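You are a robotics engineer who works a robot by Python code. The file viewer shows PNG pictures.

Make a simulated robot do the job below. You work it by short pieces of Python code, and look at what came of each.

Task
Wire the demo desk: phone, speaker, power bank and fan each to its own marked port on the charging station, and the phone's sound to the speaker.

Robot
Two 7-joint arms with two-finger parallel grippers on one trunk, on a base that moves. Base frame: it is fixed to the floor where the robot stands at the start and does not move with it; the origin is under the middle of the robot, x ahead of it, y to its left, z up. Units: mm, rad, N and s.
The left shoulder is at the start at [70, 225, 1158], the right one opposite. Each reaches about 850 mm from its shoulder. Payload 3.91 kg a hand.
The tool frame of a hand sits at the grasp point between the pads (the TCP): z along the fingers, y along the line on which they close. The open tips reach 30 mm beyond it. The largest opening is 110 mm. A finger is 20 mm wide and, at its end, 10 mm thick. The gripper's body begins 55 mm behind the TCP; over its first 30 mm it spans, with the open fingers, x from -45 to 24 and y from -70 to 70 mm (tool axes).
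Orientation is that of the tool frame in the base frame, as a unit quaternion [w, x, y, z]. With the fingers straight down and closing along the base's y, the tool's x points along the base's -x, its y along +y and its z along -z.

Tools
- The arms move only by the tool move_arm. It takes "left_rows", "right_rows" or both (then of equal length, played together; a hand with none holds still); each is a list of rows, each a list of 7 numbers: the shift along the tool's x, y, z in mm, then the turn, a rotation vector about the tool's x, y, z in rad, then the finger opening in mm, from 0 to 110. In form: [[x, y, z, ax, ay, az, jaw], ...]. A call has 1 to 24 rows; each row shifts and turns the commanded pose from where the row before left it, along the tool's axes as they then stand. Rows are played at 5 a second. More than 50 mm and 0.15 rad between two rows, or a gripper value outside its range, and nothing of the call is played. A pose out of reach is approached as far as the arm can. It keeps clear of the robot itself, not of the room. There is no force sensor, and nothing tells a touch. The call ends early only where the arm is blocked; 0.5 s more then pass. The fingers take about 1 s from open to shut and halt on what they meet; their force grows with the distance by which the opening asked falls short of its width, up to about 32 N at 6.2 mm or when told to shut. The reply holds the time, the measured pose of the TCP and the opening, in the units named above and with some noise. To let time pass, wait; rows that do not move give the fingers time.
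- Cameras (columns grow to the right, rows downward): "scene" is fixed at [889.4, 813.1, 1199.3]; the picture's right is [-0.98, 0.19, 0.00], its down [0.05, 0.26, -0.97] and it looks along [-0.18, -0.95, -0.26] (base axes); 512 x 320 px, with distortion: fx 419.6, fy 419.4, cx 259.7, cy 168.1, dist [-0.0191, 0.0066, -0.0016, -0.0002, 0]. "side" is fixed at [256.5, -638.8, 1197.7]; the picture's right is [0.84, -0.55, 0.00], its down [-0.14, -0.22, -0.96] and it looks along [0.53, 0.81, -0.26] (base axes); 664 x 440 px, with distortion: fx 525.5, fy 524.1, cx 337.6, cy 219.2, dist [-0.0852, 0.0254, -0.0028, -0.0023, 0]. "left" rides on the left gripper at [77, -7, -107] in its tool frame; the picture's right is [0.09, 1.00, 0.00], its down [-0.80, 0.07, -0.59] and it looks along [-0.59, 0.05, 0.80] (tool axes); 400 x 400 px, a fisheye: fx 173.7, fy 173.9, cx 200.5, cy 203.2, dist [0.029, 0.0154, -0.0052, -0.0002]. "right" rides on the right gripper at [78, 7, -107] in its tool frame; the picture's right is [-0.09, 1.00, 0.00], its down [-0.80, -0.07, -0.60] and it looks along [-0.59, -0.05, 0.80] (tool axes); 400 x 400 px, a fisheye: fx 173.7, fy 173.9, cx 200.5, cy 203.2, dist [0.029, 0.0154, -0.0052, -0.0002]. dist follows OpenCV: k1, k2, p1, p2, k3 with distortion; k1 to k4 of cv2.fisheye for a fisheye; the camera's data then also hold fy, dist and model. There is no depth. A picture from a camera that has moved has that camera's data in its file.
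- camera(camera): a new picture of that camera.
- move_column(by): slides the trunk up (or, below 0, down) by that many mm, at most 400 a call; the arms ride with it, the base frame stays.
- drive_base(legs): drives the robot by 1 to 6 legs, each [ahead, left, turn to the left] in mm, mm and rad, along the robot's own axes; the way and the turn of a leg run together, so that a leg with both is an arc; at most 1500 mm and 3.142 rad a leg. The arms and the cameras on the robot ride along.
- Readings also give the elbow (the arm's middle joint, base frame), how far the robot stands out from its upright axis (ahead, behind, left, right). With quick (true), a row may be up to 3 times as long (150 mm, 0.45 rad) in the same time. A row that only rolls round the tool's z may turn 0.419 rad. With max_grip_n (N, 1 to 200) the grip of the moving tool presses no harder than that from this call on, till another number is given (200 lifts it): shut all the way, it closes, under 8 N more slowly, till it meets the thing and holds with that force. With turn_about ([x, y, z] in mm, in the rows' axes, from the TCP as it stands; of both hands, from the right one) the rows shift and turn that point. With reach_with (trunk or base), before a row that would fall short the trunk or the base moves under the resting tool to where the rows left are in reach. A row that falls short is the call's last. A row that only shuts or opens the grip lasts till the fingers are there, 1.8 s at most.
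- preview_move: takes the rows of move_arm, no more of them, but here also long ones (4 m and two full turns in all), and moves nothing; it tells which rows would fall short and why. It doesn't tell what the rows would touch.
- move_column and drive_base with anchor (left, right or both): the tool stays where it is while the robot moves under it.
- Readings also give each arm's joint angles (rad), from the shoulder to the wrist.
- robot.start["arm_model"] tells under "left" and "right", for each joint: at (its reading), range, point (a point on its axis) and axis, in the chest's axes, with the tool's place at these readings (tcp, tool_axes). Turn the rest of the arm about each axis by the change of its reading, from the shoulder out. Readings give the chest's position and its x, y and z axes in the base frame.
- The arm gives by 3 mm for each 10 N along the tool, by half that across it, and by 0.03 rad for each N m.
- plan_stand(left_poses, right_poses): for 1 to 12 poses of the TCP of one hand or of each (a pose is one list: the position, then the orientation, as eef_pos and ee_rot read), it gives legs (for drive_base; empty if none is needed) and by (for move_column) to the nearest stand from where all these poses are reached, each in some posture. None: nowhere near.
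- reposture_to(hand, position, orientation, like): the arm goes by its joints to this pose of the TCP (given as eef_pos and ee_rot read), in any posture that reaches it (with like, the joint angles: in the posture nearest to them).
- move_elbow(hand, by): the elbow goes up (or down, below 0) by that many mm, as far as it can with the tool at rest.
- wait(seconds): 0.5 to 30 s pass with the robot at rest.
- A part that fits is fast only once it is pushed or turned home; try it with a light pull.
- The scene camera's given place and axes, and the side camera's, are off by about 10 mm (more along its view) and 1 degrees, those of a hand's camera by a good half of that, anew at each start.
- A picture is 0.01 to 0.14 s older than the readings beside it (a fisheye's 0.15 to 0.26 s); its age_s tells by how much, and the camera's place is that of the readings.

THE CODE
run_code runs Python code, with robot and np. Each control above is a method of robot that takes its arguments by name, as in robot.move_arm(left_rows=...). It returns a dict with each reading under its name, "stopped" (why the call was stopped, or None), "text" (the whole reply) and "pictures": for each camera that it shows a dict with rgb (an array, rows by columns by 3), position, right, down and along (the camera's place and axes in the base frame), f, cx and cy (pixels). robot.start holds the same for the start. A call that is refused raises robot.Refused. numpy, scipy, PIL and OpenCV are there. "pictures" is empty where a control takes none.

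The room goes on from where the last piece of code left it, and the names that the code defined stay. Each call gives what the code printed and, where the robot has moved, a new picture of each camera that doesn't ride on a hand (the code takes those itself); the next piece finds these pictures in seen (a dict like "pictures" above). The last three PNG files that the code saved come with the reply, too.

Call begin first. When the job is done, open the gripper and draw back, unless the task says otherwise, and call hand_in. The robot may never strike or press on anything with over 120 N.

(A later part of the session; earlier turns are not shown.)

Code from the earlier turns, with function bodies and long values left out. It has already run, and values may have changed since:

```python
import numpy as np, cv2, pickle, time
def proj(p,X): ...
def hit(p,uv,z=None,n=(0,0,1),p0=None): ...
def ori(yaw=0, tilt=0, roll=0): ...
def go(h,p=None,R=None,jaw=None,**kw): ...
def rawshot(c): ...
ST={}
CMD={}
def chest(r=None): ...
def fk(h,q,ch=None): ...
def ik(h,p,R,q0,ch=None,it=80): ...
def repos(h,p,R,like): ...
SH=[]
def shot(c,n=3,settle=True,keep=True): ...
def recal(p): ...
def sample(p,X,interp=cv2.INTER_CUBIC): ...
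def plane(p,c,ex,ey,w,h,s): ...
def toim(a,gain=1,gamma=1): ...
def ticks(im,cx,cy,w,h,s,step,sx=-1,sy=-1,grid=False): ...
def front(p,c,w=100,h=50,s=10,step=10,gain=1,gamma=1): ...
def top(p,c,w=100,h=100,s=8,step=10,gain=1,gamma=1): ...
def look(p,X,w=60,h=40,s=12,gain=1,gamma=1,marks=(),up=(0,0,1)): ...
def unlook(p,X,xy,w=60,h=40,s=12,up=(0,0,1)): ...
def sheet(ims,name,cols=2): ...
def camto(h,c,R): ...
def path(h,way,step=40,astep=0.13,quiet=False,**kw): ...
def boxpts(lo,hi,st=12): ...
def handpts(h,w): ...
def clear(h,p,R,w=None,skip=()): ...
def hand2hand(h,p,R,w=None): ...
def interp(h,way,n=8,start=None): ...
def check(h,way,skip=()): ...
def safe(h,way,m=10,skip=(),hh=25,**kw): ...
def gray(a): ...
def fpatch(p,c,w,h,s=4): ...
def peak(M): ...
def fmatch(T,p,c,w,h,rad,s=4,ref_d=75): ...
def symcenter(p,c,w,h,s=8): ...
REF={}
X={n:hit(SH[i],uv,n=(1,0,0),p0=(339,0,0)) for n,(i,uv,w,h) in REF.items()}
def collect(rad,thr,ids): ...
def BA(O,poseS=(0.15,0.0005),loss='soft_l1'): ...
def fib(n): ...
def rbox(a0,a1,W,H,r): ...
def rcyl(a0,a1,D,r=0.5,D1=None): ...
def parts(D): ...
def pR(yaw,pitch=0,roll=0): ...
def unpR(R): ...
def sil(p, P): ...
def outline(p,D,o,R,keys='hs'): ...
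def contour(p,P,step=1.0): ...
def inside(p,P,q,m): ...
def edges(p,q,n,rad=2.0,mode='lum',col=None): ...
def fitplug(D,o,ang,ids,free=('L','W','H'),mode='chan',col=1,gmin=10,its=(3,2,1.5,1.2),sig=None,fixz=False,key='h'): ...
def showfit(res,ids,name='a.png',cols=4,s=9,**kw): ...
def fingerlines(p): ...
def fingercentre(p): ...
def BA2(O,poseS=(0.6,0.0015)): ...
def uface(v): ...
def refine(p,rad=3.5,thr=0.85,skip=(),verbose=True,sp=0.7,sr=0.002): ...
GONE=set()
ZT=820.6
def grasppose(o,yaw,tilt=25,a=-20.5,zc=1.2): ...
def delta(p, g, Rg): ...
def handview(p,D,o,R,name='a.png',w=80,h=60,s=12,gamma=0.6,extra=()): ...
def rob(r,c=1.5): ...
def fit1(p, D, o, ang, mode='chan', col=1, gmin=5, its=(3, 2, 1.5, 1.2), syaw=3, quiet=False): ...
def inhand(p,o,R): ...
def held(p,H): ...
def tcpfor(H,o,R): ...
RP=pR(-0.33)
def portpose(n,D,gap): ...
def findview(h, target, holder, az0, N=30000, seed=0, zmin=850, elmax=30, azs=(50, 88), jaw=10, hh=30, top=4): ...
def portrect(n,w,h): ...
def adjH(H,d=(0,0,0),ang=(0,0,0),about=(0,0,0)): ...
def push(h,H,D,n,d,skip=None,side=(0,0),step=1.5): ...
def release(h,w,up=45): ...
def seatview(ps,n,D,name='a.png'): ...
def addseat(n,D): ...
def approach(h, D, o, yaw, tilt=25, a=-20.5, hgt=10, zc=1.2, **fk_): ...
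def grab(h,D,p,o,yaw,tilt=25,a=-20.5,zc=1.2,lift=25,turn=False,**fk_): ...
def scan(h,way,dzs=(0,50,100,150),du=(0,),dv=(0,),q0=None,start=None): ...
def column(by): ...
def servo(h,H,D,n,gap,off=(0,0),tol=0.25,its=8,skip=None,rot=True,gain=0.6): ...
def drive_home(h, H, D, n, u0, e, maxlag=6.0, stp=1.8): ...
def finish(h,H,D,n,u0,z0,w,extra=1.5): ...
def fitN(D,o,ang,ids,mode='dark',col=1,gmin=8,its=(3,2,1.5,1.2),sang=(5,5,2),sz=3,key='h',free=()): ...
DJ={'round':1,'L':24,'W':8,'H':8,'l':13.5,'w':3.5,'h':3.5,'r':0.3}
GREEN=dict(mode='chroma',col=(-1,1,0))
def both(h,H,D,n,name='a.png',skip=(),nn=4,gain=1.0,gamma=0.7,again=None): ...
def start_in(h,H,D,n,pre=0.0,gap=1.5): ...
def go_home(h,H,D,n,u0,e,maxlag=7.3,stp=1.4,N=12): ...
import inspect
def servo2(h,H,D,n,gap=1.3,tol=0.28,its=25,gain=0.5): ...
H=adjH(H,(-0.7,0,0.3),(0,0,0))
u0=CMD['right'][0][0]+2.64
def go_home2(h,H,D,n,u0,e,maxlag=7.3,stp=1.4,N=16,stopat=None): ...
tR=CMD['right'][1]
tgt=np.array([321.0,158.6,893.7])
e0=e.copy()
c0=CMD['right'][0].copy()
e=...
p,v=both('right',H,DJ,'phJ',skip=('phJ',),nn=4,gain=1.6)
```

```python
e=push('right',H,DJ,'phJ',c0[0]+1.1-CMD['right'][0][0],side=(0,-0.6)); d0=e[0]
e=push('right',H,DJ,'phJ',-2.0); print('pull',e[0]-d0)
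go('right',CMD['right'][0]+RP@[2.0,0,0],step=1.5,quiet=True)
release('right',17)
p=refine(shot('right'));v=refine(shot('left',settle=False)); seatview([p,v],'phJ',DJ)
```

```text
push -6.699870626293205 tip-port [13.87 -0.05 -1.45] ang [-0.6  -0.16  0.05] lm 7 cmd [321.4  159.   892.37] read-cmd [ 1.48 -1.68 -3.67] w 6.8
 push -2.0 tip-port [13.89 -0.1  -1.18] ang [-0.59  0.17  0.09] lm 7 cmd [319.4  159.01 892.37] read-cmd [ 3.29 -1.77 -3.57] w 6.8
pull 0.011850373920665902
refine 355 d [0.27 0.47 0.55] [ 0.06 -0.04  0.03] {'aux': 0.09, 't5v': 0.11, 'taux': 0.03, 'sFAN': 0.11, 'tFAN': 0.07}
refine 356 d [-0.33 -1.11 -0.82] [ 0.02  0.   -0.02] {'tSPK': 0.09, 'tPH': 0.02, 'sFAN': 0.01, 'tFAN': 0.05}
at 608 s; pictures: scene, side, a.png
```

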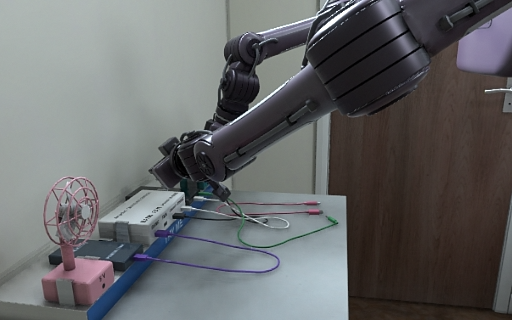

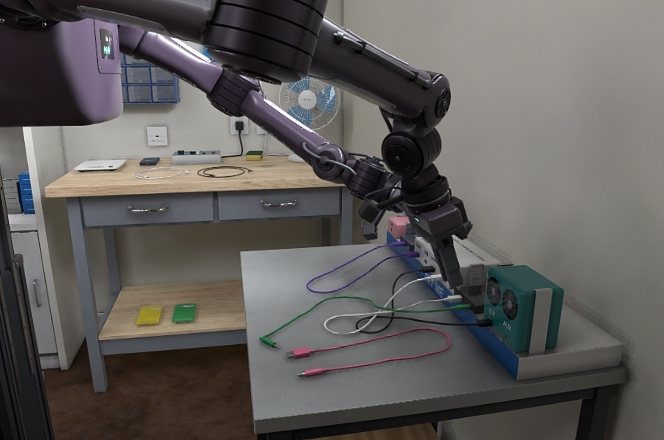

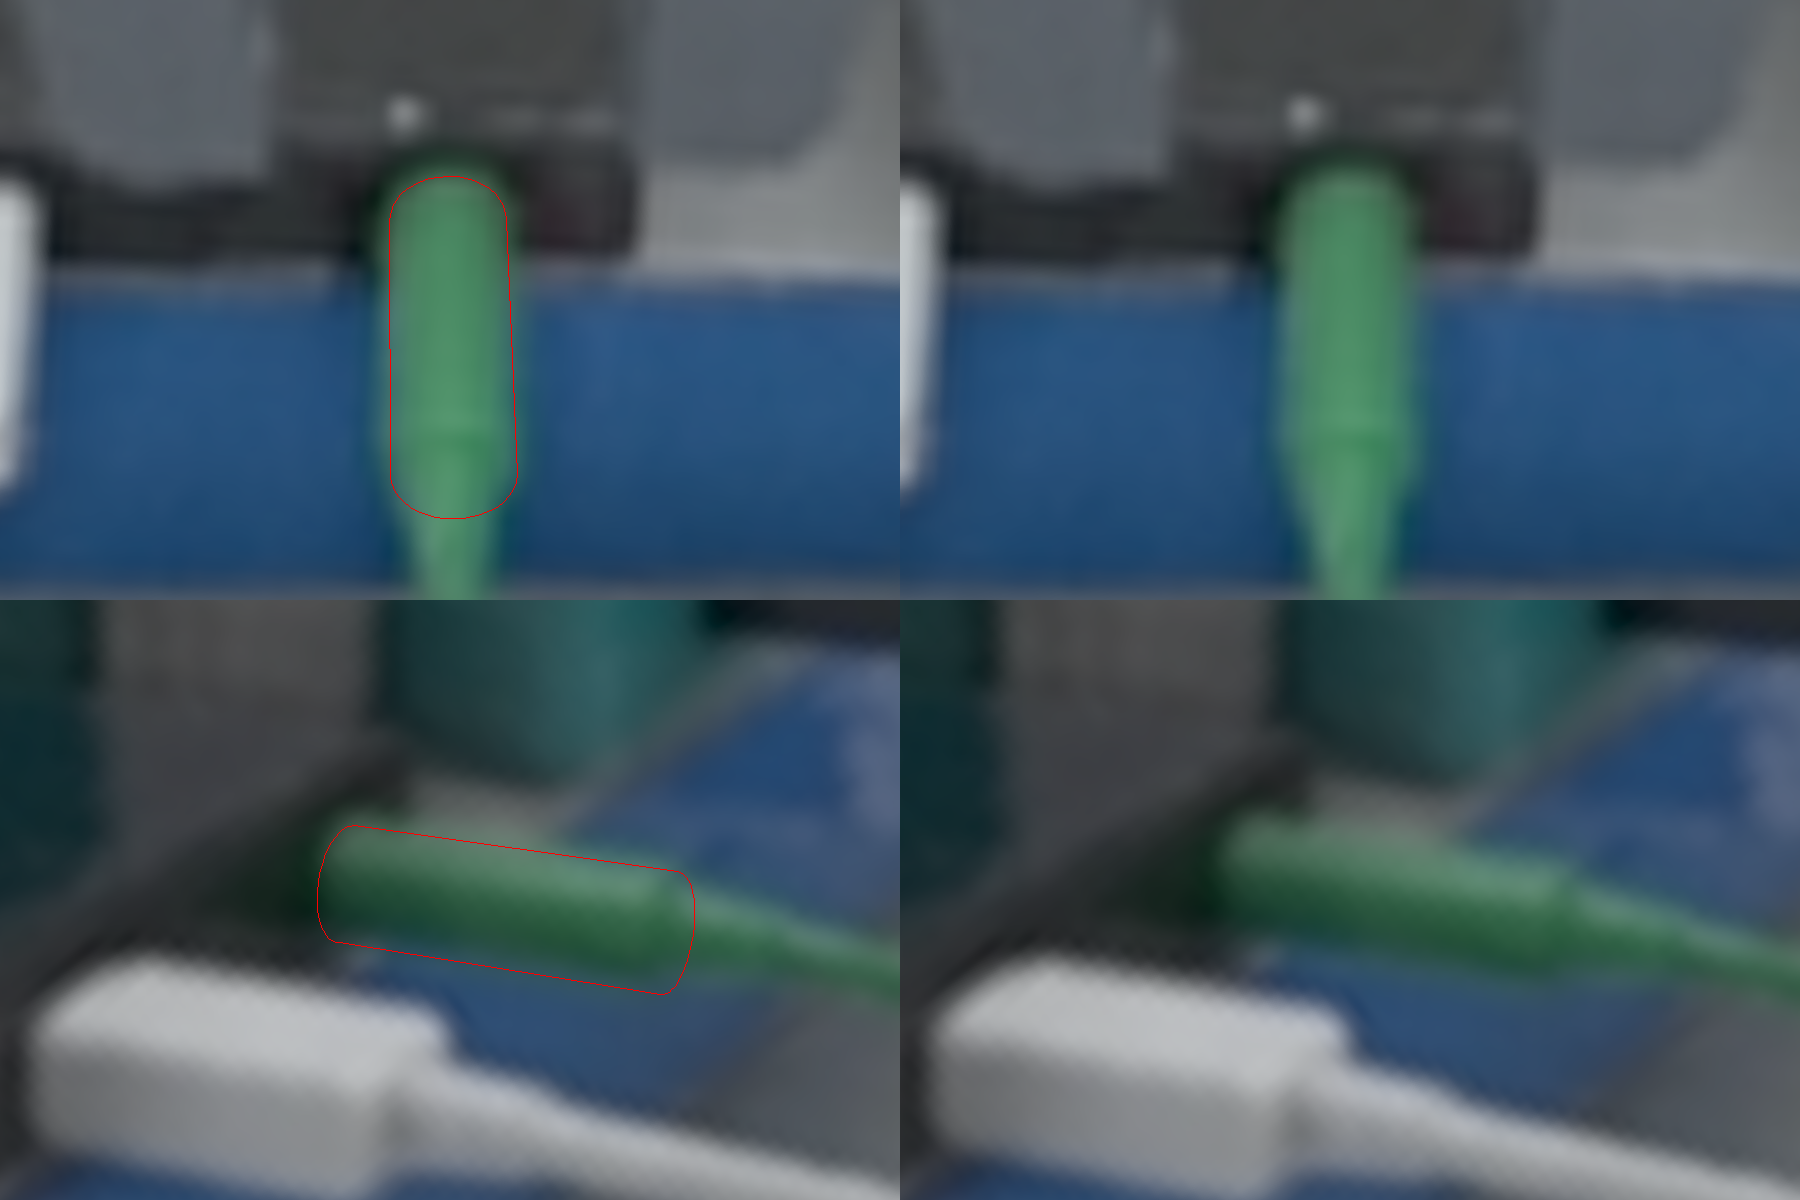

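```python
safe('left',[([290,350,1015],ori(-35,68,-25)),([200,480,1030],ori(-20,55,-10)),([150,600,1060],ori(0,30))],quiet=True)
safe('right',[([260,165,980],ori(0,20)),([130,190,990],ori(0,5),30)],quiet=True)
p=refine(shot('right',3))
top(p,[170,200,ZT+3],w=480,h=360,s=3.2,step=50).save('b.png')
```

```text
refine: none
at 614 s; pictures: scene, side, b.png
```

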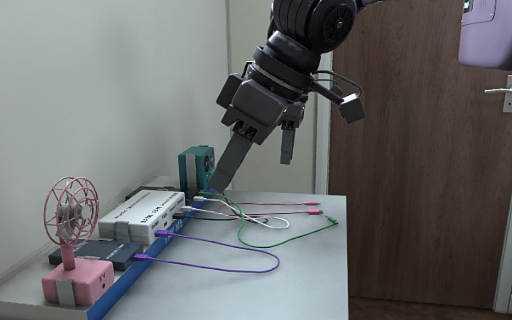

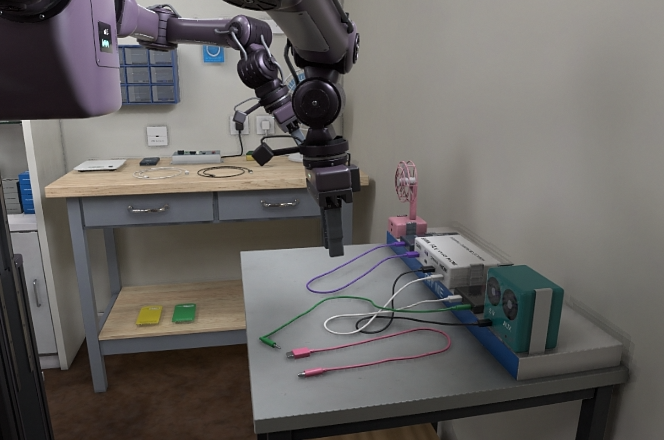

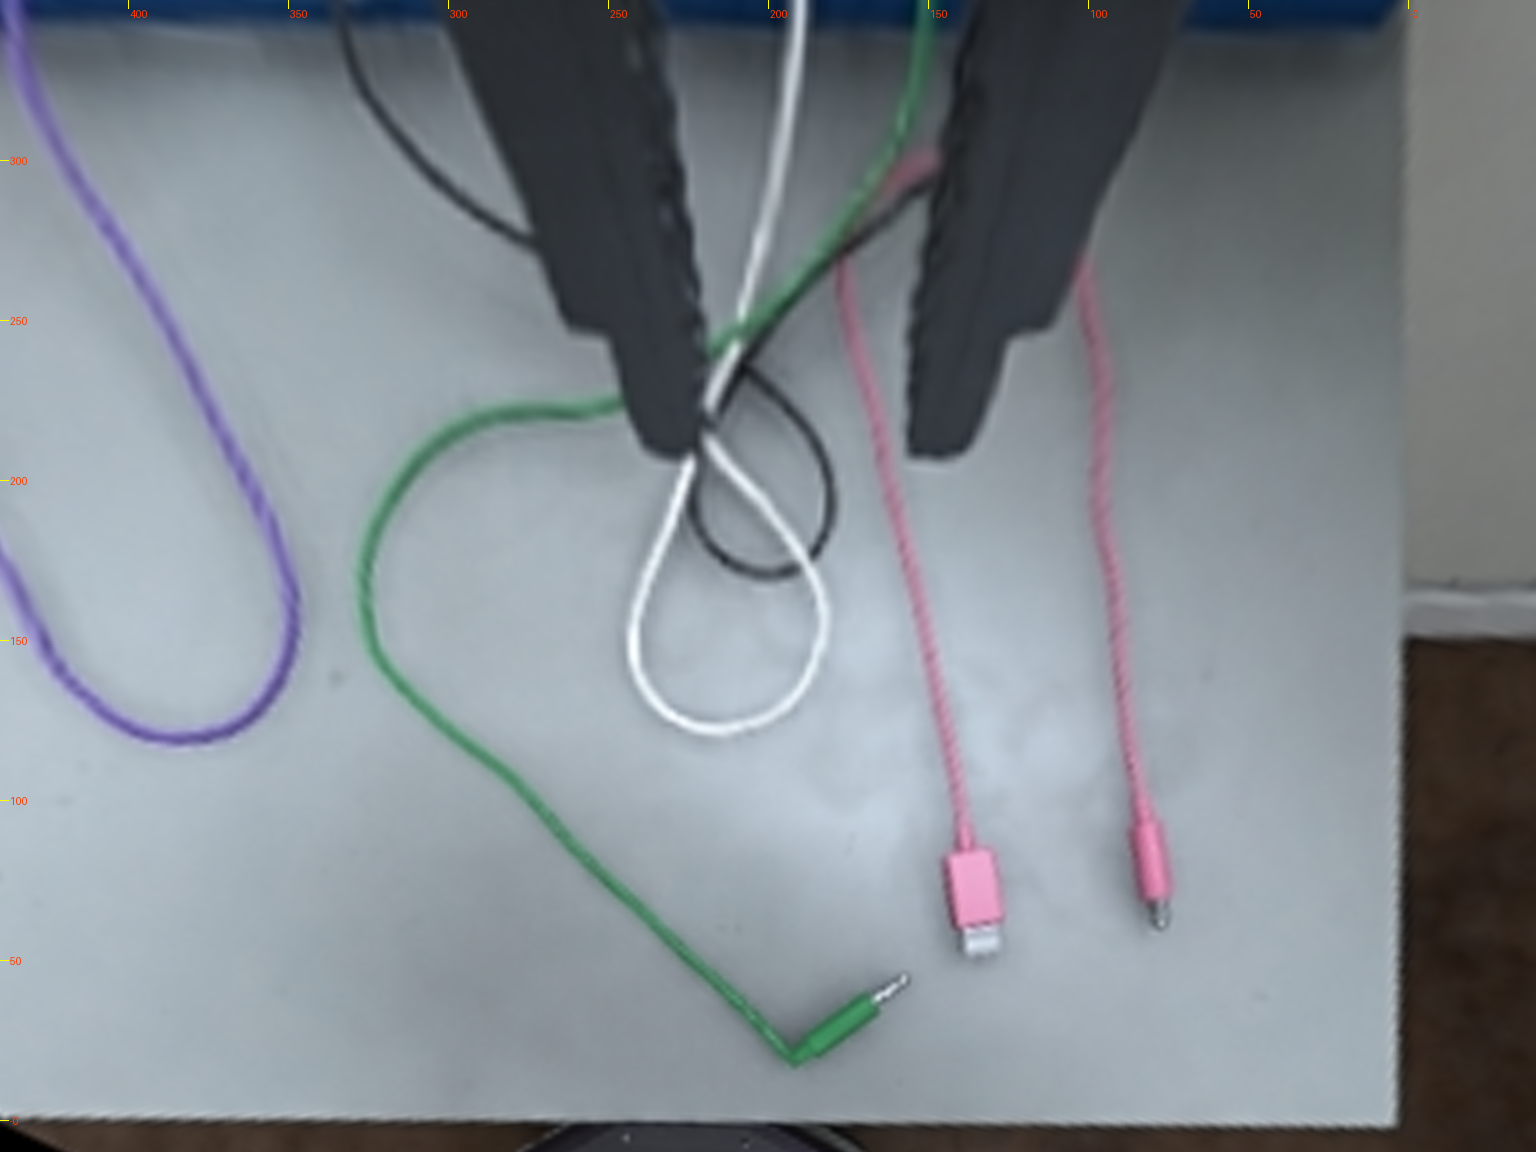

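```python
DJ['L']=23.2
o,R=fit1(p,DJ,np.array([37,167,ZT+3.4]),(-53,0,0),**GREEN); yaw=unpR(R)[0]; print(o,yaw)
g,Rg=grasppose(o,yaw,tilt=20,a=-22.5,zc=0.3); print(g)
tp,tR=tcpfor(H,*portpose('aux',DJ,14))
way=[(g+[0,0,100],Rg),(g,Rg),(g+[0,0,100],Rg),([150,80,990],ori(-10,20)),(tp,tR)]
scan('right',way,dzs=(0,50,100))
```

```text
fit1 [ 36.86 167.39 -53.79  -0.2 ] n 54 med 0.04
[ 36.86 167.39 824.  ] -53.79135131721393
[ 23.05 186.24 852.51]
right du 0 dv 0 dz 0 err 480.3 margins [0.   0.38 0.11 0.35 0.46] min 0.0 elbow z 1040
right du 0 dv 0 dz 50 err 192.7 margins [0.17 0.51 0.25 0.5  0.59] min 0.0 elbow z 1090
right du 0 dv 0 dz 100 err 81.8 margins [0.37 0.64 0.37 0.56 0.68] min 0.0 elbow z 1143
at 614 s; pictures: none, as the robot has not moved
```

```python
print(ST['r']['text'][-1500:])
way=[([110,190,930],ori(-25,15)),(g+[10,0,45],Rg),(g,Rg),(g+[10,0,40],Rg),([120,130,950],ori(-25,20)),([220,60,970],ori(0,20)),(tp,tR)]
scan('right',way,dzs=(0,50,100))
scan('left',[([100,300,980],ori(-30,20)),(g+[0,0,60],Rg),(g,Rg),(g+[0,0,60],Rg),([220,60,970],ori(0,20)),(tp,tR)],dzs=(-50,0,50))
```

```text
t: 613.6
left_eef_pos: [820.2, 335.6, 1060.9]
left_ee_rot: [0.255, 0.185, 0.948, -0.046]
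left_width: 9.3
left_joint angles: [1.34, 1.363, -1.477, 2.203, -1.103, -0.492, 2.279]
left_elbow: [610.2, 660.0, 1318.8]
right_eef_pos: [648.5, -37.4, 989.2]
right_ee_rot: [0.046, 0.192, 0.98, -0.01]
right_width: 29.7
right_joint angles: [1.508, 0.613, -1.78, 1.85, -1.316, -0.208, 2.801]
right_elbow: [440.8, -238.0, 1317.2]
trunk travel left (down, up): [-833.0, 107.0]
robot x, y, heading: [281.9, 235.6, -0.386]
stands out: [490.0, 265.0, 584.0, 449.0]
chest position: [285.1, 238.1, 1338.5]
chest axes: [[0.928, -0.3726, -0.0037], [0.3726, 0.928, -0.0009], [0.0037, -0.0005, 1.0]]
right du 0 dv 0 dz 0 err 157.8 margins [0.   0.25 0.38 0.28 0.38 0.38 0.48] min 0.0 elbow z 1040
right du 0 dv 0 dz 50 err 110.5 margins [0.   0.39 0.51 0.4  0.52 0.43 0.66] min 0.0 elbow z 1090
right du 0 dv 0 dz 100 err 0.0 margins [0.31 0.52 0.64 0.54 0.66 0.62 0.72] min 0.25 elbow z 1146
left du 0 dv 0 dz -50 err 392.8 margins [0.33 0.35 0.39 0.34 0.   0.  ] min 0.0 elbow z 1124
left du 0 dv 0 dz 0 err 433.6 margins [0.33 0.38 0.56 0.24 0.   0.  ] min 0.0 elbow z 1094
left du 0 dv 0 dz 50 err 388.3 margins [0.34 0.51 0.56 0.55 0.   0.  ] min 0.0 elbow z 1115
at 614 s; pictures: none, as the robot has not moved
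```

```python
column(98)
print(CMD['right'][0],CMD['left'][0])
safe('right',[([110,190,950],ori(-25,15),20),(g+[5,0,60],Rg,20),(g+[0,0,40],Rg,20)],quiet=True)
ZT0=ZT
p,o,yaw=approach('right',DJ,o,yaw,20,-22.5,zc=0.4,**GREEN)
print(o,yaw)
```

```text
None
left t 615.3 pos [ 150.97  599.84 1158.8 ] ori [-0.12 29.83  0.29] w 9.3 | err [ 0.97 -0.16  0.8 ] [ 0.29  0.17 -0.12] q [ 1.33  1.36 -1.46  2.2  -1.11 -0.49  2.28]
right t 615.3 pos [ 130.29  189.51 1084.4 ] ori [-0.17  5.28 -0.13] w 29.7 | err [ 0.29 -0.49 -3.6 ] [-0.13 -0.28 -0.17] q [ 1.51  0.61 -1.78  1.85 -1.32 -0.2   2.81]
[ 130.  190. 1088.] [ 150.  600. 1158.]
refine: none
fit1 [ 37.11 167.73 -53.74  -0.27] n 60 med 0.06
refine: none
fit1 [ 36.76 167.35 -54.09  -0.24] n 63 med 0.07
tcp [ 23.1  187.67 863.29] [-53.79  19.95   0.18] want [ 22.95 186.19 852.61]
[ 36.76 167.35 824.  ] -54.092768359820866
at 619 s; pictures: scene, side, a.png
```

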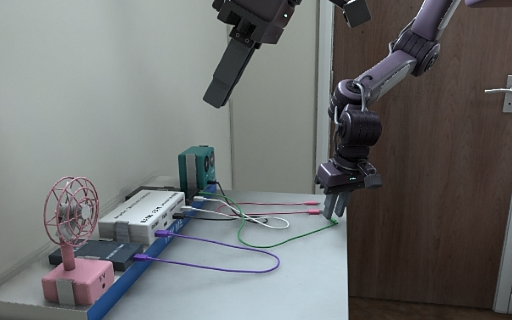

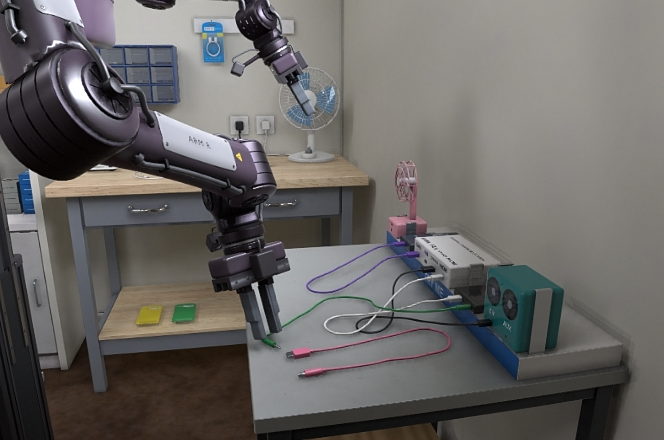

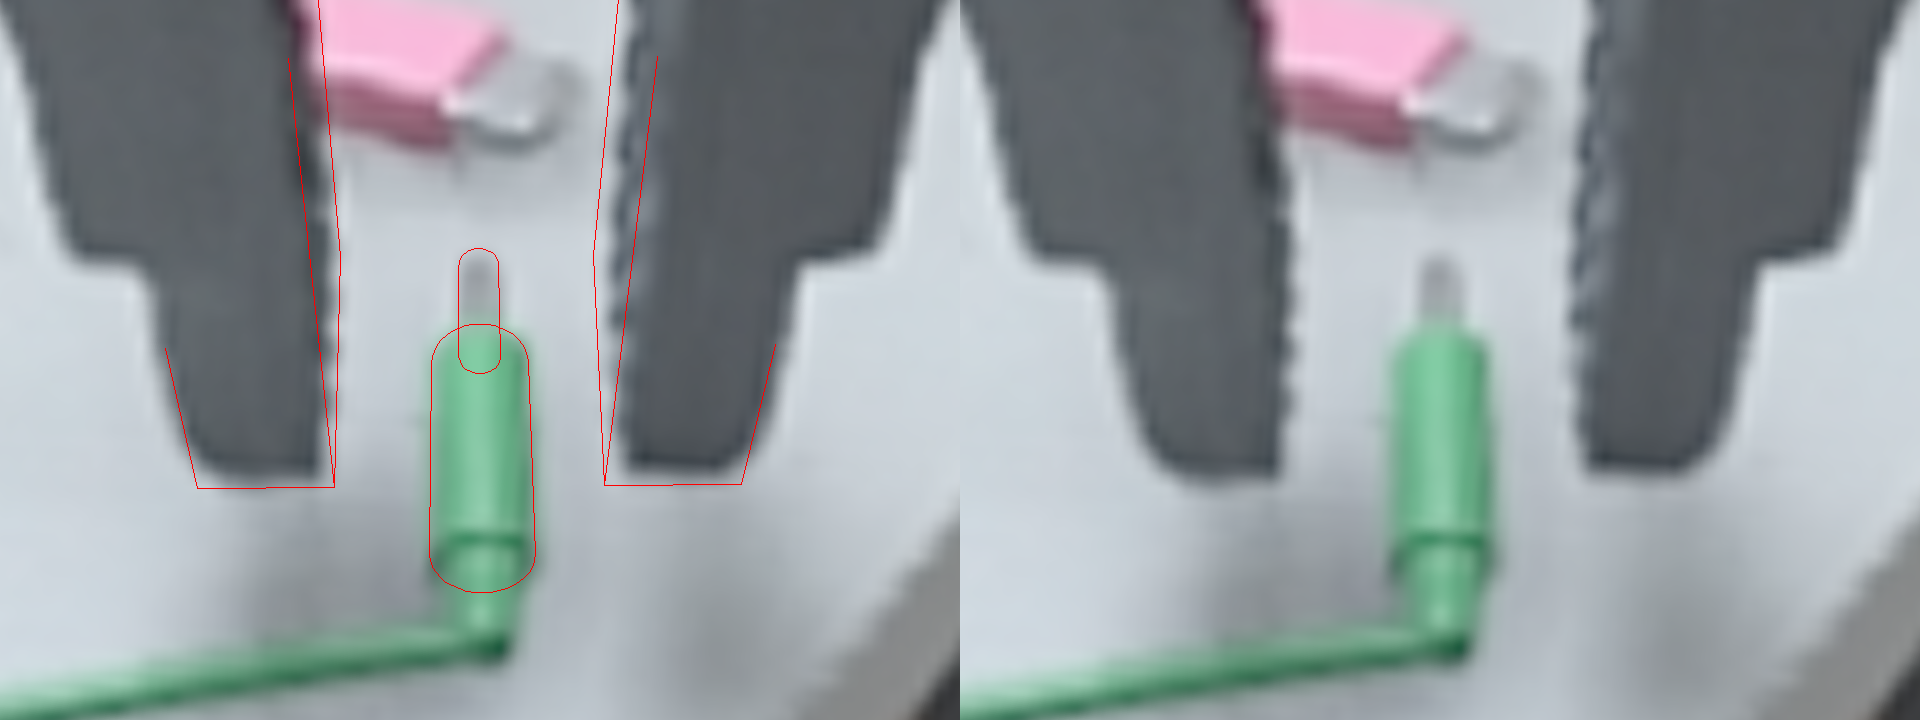

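```python
H=grab('right',DJ,p,o,yaw,20,-22.5,0.1,25,**GREEN); print(H)
```

```text
refine: none
fit1 [ 36.69 167.02 -54.09  -0.29] n 66 med 0.08
tcp [ 24.22 184.01 851.22] [-53.92  20.02   0.25] inhand [-10.47  -0.05  32.79]
w 7.0
w 7.0
(array([-10.47,  -0.  ,  32.79]), array([[-0.94,  0.  , -0.34],
       [ 0.  ,  1.  ,  0.  ],
       [ 0.34,  0.  , -0.94]]))
at 624 s; pictures: scene, side, a.png
```

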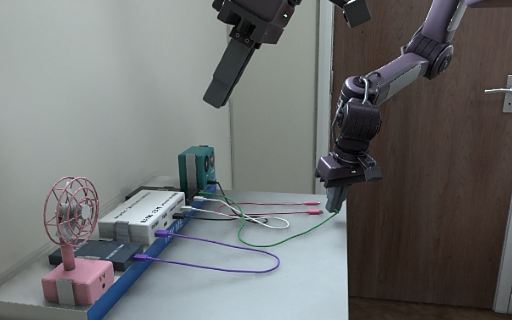

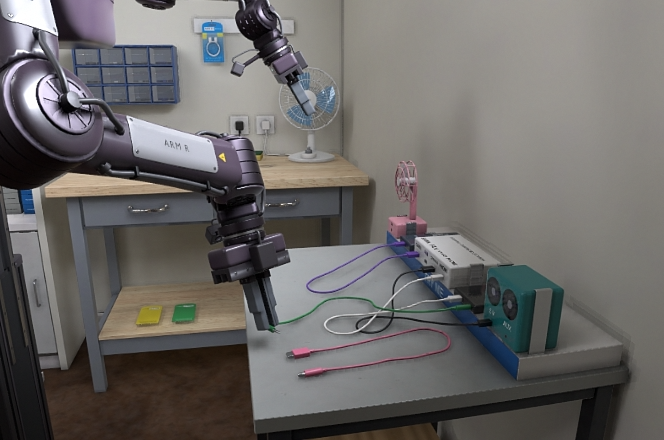

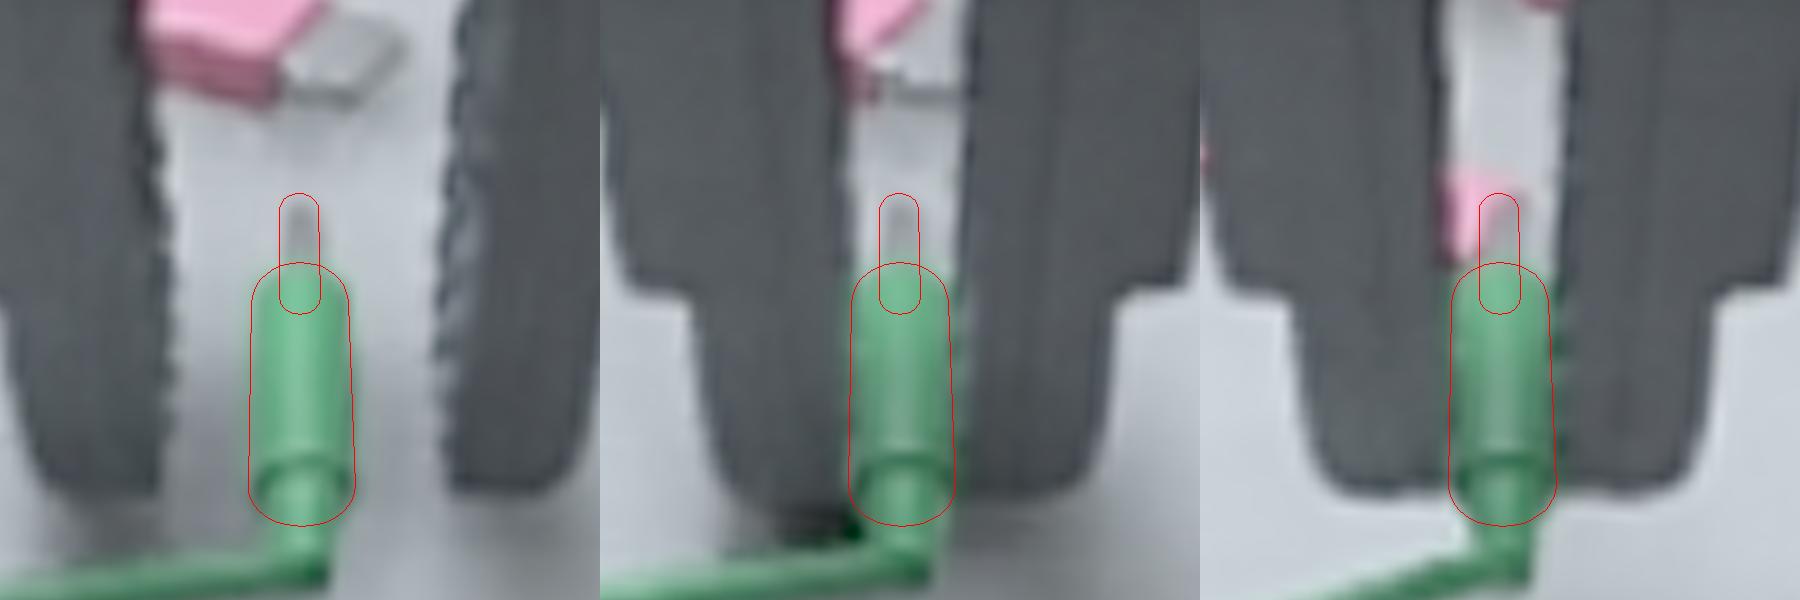

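```python
H=adjH(H,(0,-0.3,0),(0,0,0))
tp,tR=tcpfor(H,*portpose('aux',DJ,14)); print(tp)
safe('right',[([60,170,925],ori(-45,20)),([90,110,970],ori(-25,20)),([120,50,980],ori(-5,20)),([230,44,950],tR),(tp+[-15,0,10],tR)],quiet=True,step=25)
way=[([200,450,1060],ori(-20,55,-10)),([290,260,1030],ori(-35,68,-25)),([362,163,975],ori(-40,72,-30))]
scan('left',way,dzs=(0,-50,-100,-150))
```

```text
[293.82  43.93 896.58]
left du 0 dv 0 dz 0 err 20.2 margins [0.56 0.8  0.06] min 0.06 elbow z 1205
left du 0 dv 0 dz -50 err 0.0 margins [0.45 0.87 0.3 ] min 0.28 elbow z 1166
left du 0 dv 0 dz -100 err 0.0 margins [0.35 0.92 0.44] min 0.24 elbow z 1129
left du 0 dv 0 dz -150 err 0.0 margins [0.28 0.84 0.51] min 0.23 elbow z 1094
at 629 s; pictures: scene, side
```

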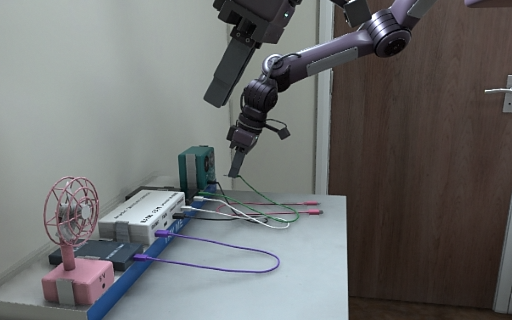

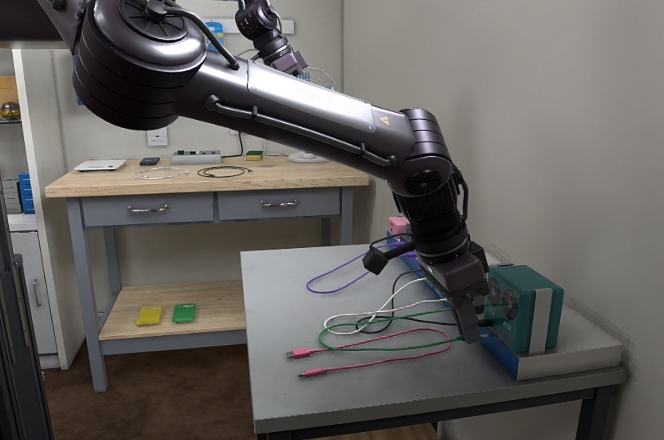

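```python
safe('right',[([255,44,1015],tR)],quiet=True,step=25)
column(-100)
safe('right',[(tp+[-15,0,8],tR),(tp,tR)],quiet=True,step=10)
safe('left',[([200,450,1040],ori(-20,55,-10)),([290,260,1025],ori(-35,68,-25)),([362,165,978],ori(-40,72,-30),10)],quiet=True)
e=servo('right',H,DJ,'aux',8,tol=0.5,its=3)
p,v=both('right',H,DJ,'aux',skip=(),gain=1.4)
```

```text
None
left t 631.9 pos [ 149.62  598.11 1059.3 ] ori [-0.   30.05  0.3 ] w 9.3 | err [-0.38 -1.89  1.3 ] [ 0.3  -0.05 -0.  ] q [ 1.34  1.36 -1.48  2.2  -1.1  -0.49  2.28]
right t 631.9 pos [255.54  41.02 912.7 ] ori [-0.61 20.2   0.04] w 7.0 | err [ 0.54 -2.98 -2.3 ] [ 0.04 -0.18 -0.28] q [ 0.56  0.68 -0.61  1.43 -1.14 -0.81  1.63]
 tip-port [-12.78  -3.22  -4.74] ang [-0.54  0.28  0.35] lm 1 cmd [293.82  43.93 896.58]
 tip-port [-8.07  1.65 -0.47] ang [-0.52  0.2   0.25] lm 1 cmd [298.11  46.62 900.83]
 tip-port [-9.29  0.17 -0.32] ang [-0.61  0.16  0.38] lm 1 cmd [298.14  45.47 901.11]
 tip-port [-8.31  0.06  1.22] ang [-0.57  0.25  0.28] lm 1 cmd [298.92  45.37 901.3 ]
refine 367 d [-0.01 -0.09 -0.28] [-0.04  0.01 -0.  ] {'tSPK': 0.01}
refine: none
tip-port [-8.38 -0.1   1.19] ang [-0.58  0.25  0.27]
at 642 s; pictures: scene, side, a.png
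```

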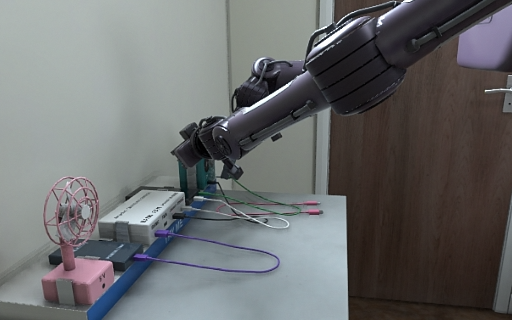

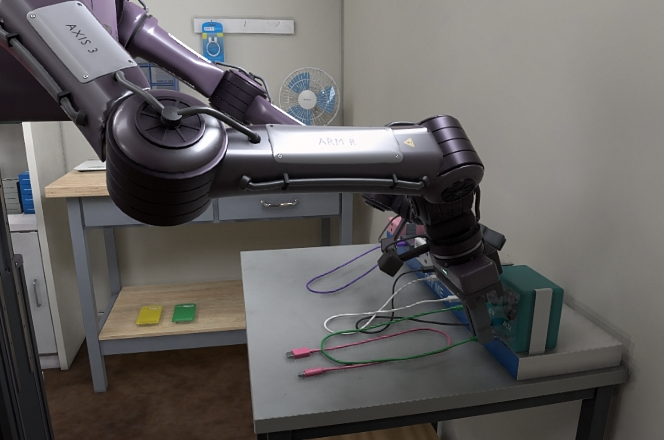

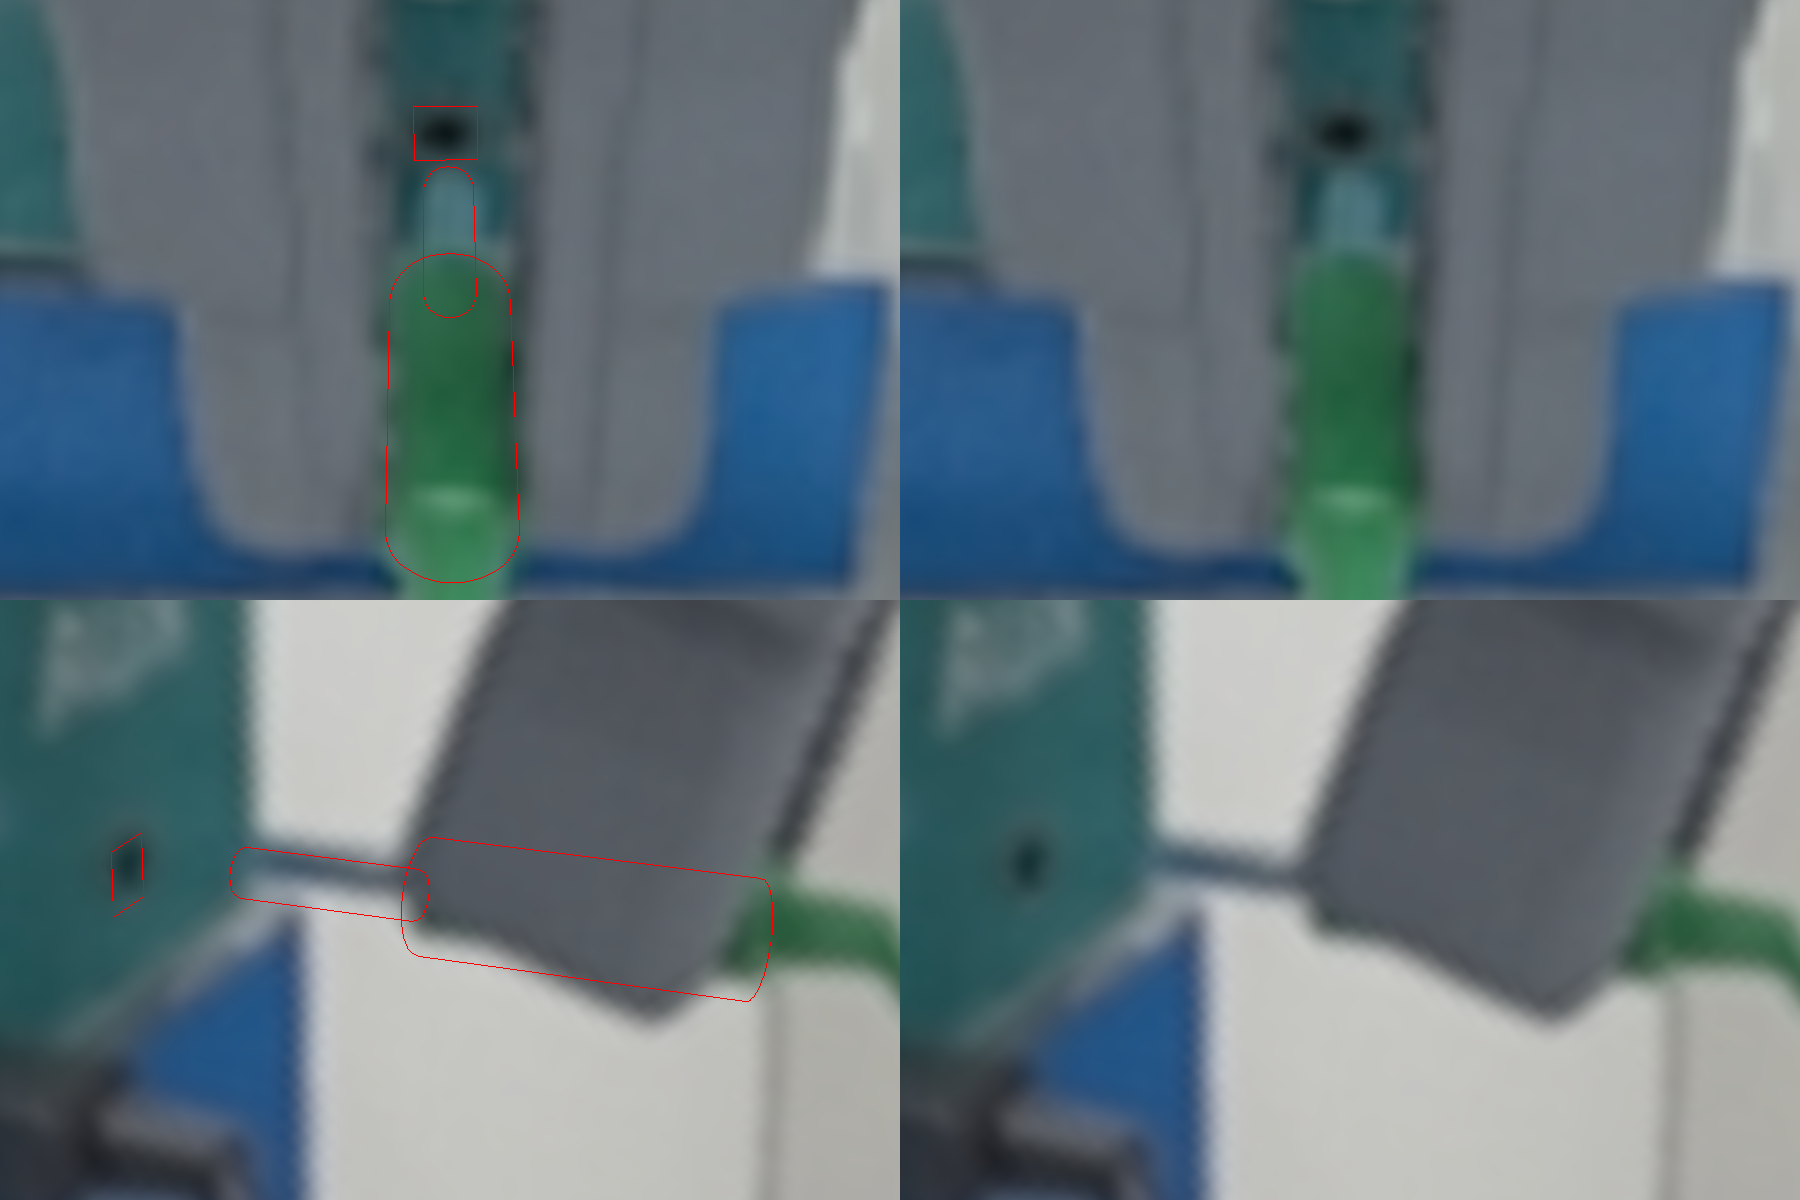

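```python
from PIL import Image
print(p.keys())
k='rgb' if 'rgb' in p else [x for x in p if hasattr(p[x],'shape') and len(p[x].shape)==3][0]
sheet([Image.fromarray(np.clip(q[k],0,255).astype('uint8')).resize((900,900),Image.BICUBIC) for q in (p,v)],'b.png')
import glob
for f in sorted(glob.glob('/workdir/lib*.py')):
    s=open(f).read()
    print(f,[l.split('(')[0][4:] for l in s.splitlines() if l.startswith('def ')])
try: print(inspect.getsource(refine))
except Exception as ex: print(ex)
```

```text
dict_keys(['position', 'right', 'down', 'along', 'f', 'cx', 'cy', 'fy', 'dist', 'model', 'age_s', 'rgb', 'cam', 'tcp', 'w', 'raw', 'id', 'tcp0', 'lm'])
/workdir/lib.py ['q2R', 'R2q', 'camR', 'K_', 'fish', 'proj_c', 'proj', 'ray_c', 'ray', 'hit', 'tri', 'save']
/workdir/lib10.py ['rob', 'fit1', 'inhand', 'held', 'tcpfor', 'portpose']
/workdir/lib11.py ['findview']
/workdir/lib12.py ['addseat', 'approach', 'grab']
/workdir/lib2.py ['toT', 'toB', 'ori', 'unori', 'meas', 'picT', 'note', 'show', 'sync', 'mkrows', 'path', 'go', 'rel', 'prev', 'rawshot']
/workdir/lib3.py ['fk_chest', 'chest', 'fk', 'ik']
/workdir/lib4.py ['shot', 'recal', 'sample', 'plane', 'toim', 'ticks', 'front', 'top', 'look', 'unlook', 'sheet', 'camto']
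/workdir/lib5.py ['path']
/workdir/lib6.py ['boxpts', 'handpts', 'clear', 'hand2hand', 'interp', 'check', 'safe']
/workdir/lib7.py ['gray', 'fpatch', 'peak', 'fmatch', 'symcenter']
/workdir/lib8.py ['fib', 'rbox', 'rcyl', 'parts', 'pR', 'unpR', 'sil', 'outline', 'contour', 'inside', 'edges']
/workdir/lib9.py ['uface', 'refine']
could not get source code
at 642 s; pictures: b.png
```

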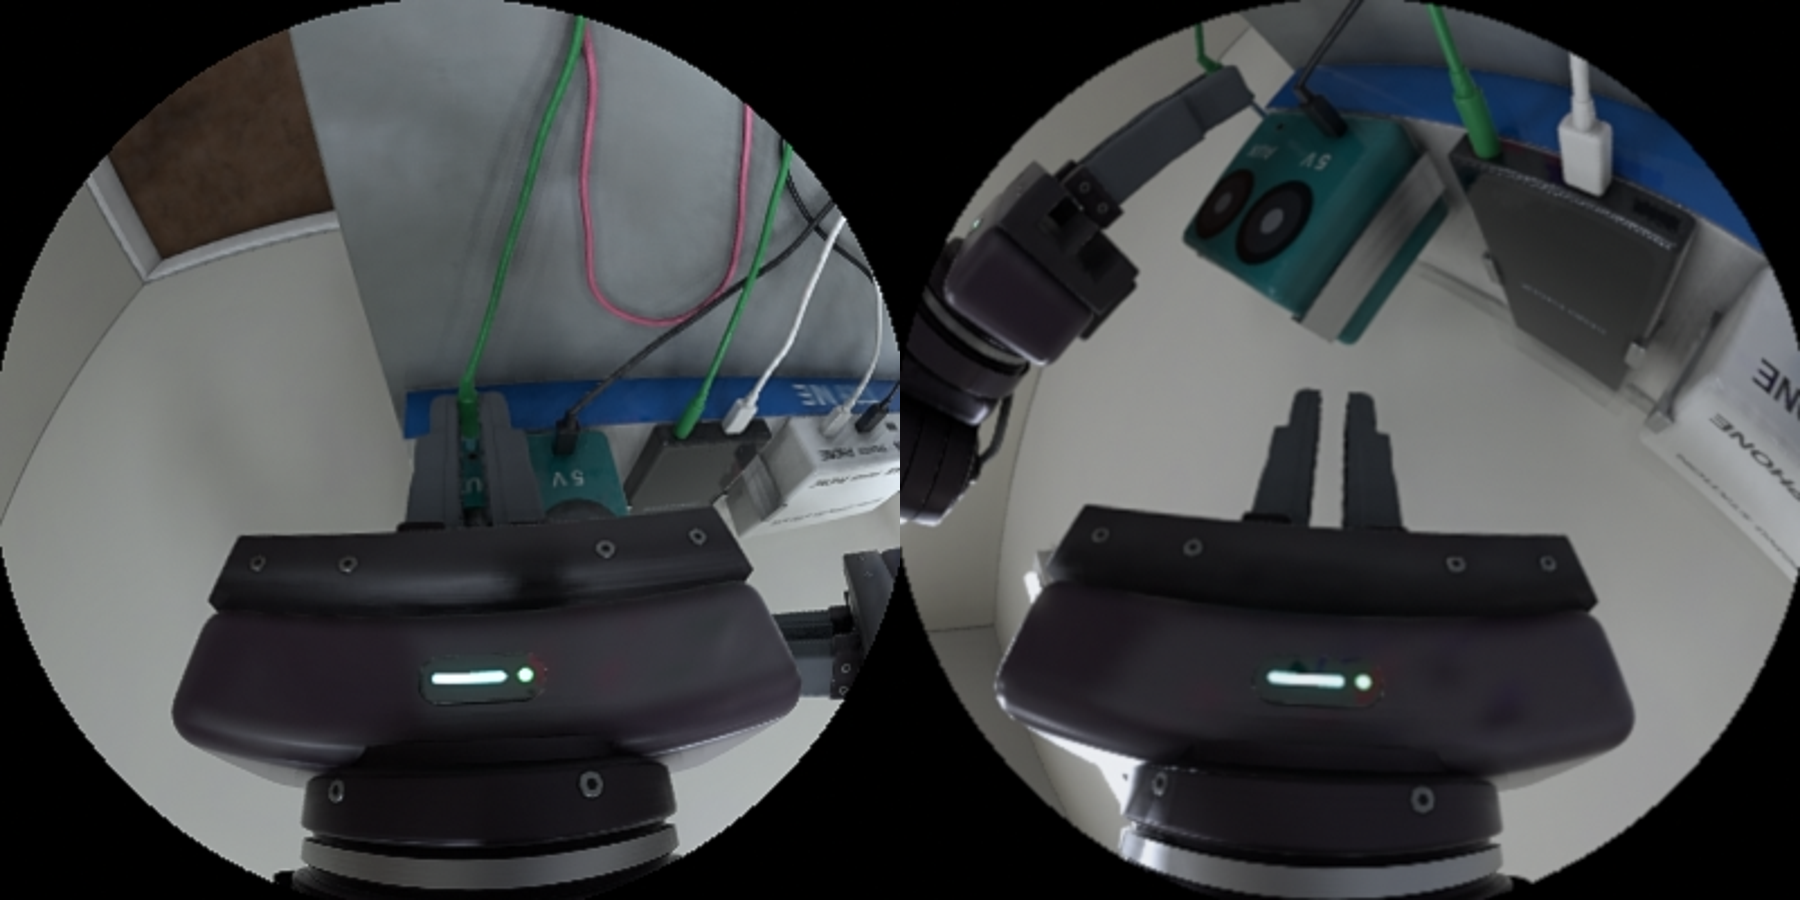

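```python
print(GONE)
for q in (p,v):
    for n,(i,uv,w,h) in REF.items():
        dv=X[n]-q['position']; D_=np.linalg.norm(dv); px=proj(q,X[n])[0]
        if n in GONE or D_>330: continue
        c=hit(SH[i],uv,n=(1,0,0),p0=X[n]); T=fpatch(SH[i],c,w,h)
        c2,sc=fmatch(T,q,X[n],w,h,3.5,ref_d=np.linalg.norm(c-SH[i]['position']))
        print(q['cam'],n,w,h,'D',round(D_),'cos',round(dv[0]/D_,2),'px',px,'sc',round(sc,2),c2-X[n])
```

```text
{'sPH', 'sBANK', 'micro', 'phC', 'phJ', 'bankC', 'sSPK'}
right aux 10 10 D 191 cos 0.84 px [209.51 202.42] sc 0.73 [0.   0.18 0.2 ]
right t5v 18 10 D 187 cos 0.85 px [251.88 212.48] sc 0.83 [0.   0.09 0.16]
right taux 22 10 D 182 cos 0.87 px [210.17 215.59] sc 0.46 [ 0.   -0.   -0.13]
right tSPK 32 9 D 323 cos 0.5 px [387.49 199.3 ] sc 0.89 [0.   0.01 0.02]
right tPH 32 9 D 289 cos 0.56 px [371.65 201.17] sc 0.8 [ 0.    0.01 -0.09]
left aux 10 10 D 222 cos 0.42 px [169.01  55.38] sc 0.79 [ 0.   -0.07  0.71]
left t5v 18 10 D 180 cos 0.52 px [184.5   70.46] sc 0.83 [0.   0.15 1.09]
left taux 22 10 D 217 cos 0.43 px [160.48  66.49] sc 0.77 [ 0.   -0.37  0.96]
left tSPK 32 9 D 136 cos 0.7 px [446.65 230.33] sc -1 [0.  3.5 3.5]
left tPH 32 9 D 116 cos 0.82 px [403.75 181.65] sc 0.21 [0.   0.59 0.98]
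left sFAN 18 10 D 171 cos 0.56 px [481.5  247.79] sc -1 [0.  3.5 3.5]
left tBANK 30 10 D 198 cos 0.49 px [482.99 302.68] sc -1 [0.  3.5 3.5]
left tFAN 24 10 D 165 cos 0.58 px [470.9 271.1] sc -1 [0.  3.5 3.5]
at 642 s; pictures: none, as the robot has not moved
```

```python
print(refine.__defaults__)
refine.__defaults__=(3.5,0.72,(),True,0.7,0.002)
p=refine(p); v=refine(v)
REF_old=dict(REF)
for n in('t5v','tPH','tSPK'): REF[n]=(p['id'],proj(p,X[n])[0],REF[n][2],REF[n][3])
H=adjH(H,(0,0,0.35),(0,0,0))
e=servo('right',H,DJ,'aux',2.5,tol=0.3,its=7,skip=('aux','taux'))
p,v=both('right',H,DJ,'aux',skip=('aux',),nn=6,gain=1.4)
```

```text
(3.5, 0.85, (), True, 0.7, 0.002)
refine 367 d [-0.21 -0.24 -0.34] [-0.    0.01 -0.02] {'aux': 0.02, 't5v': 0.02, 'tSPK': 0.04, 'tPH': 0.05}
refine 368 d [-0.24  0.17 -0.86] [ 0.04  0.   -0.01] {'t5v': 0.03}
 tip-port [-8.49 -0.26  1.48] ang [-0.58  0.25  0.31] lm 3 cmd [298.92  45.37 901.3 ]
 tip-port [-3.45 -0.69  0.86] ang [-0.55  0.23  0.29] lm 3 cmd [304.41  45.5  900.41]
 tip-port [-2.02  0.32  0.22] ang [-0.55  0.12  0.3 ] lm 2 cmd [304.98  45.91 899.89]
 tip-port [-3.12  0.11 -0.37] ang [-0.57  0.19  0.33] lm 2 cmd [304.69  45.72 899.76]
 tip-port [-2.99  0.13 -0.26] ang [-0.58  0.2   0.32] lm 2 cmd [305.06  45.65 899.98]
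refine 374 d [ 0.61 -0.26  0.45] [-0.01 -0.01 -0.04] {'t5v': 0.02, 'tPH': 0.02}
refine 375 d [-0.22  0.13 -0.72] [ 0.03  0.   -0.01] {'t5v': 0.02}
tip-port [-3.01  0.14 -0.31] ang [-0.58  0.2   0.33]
at 647 s; pictures: scene, side, a.png
```

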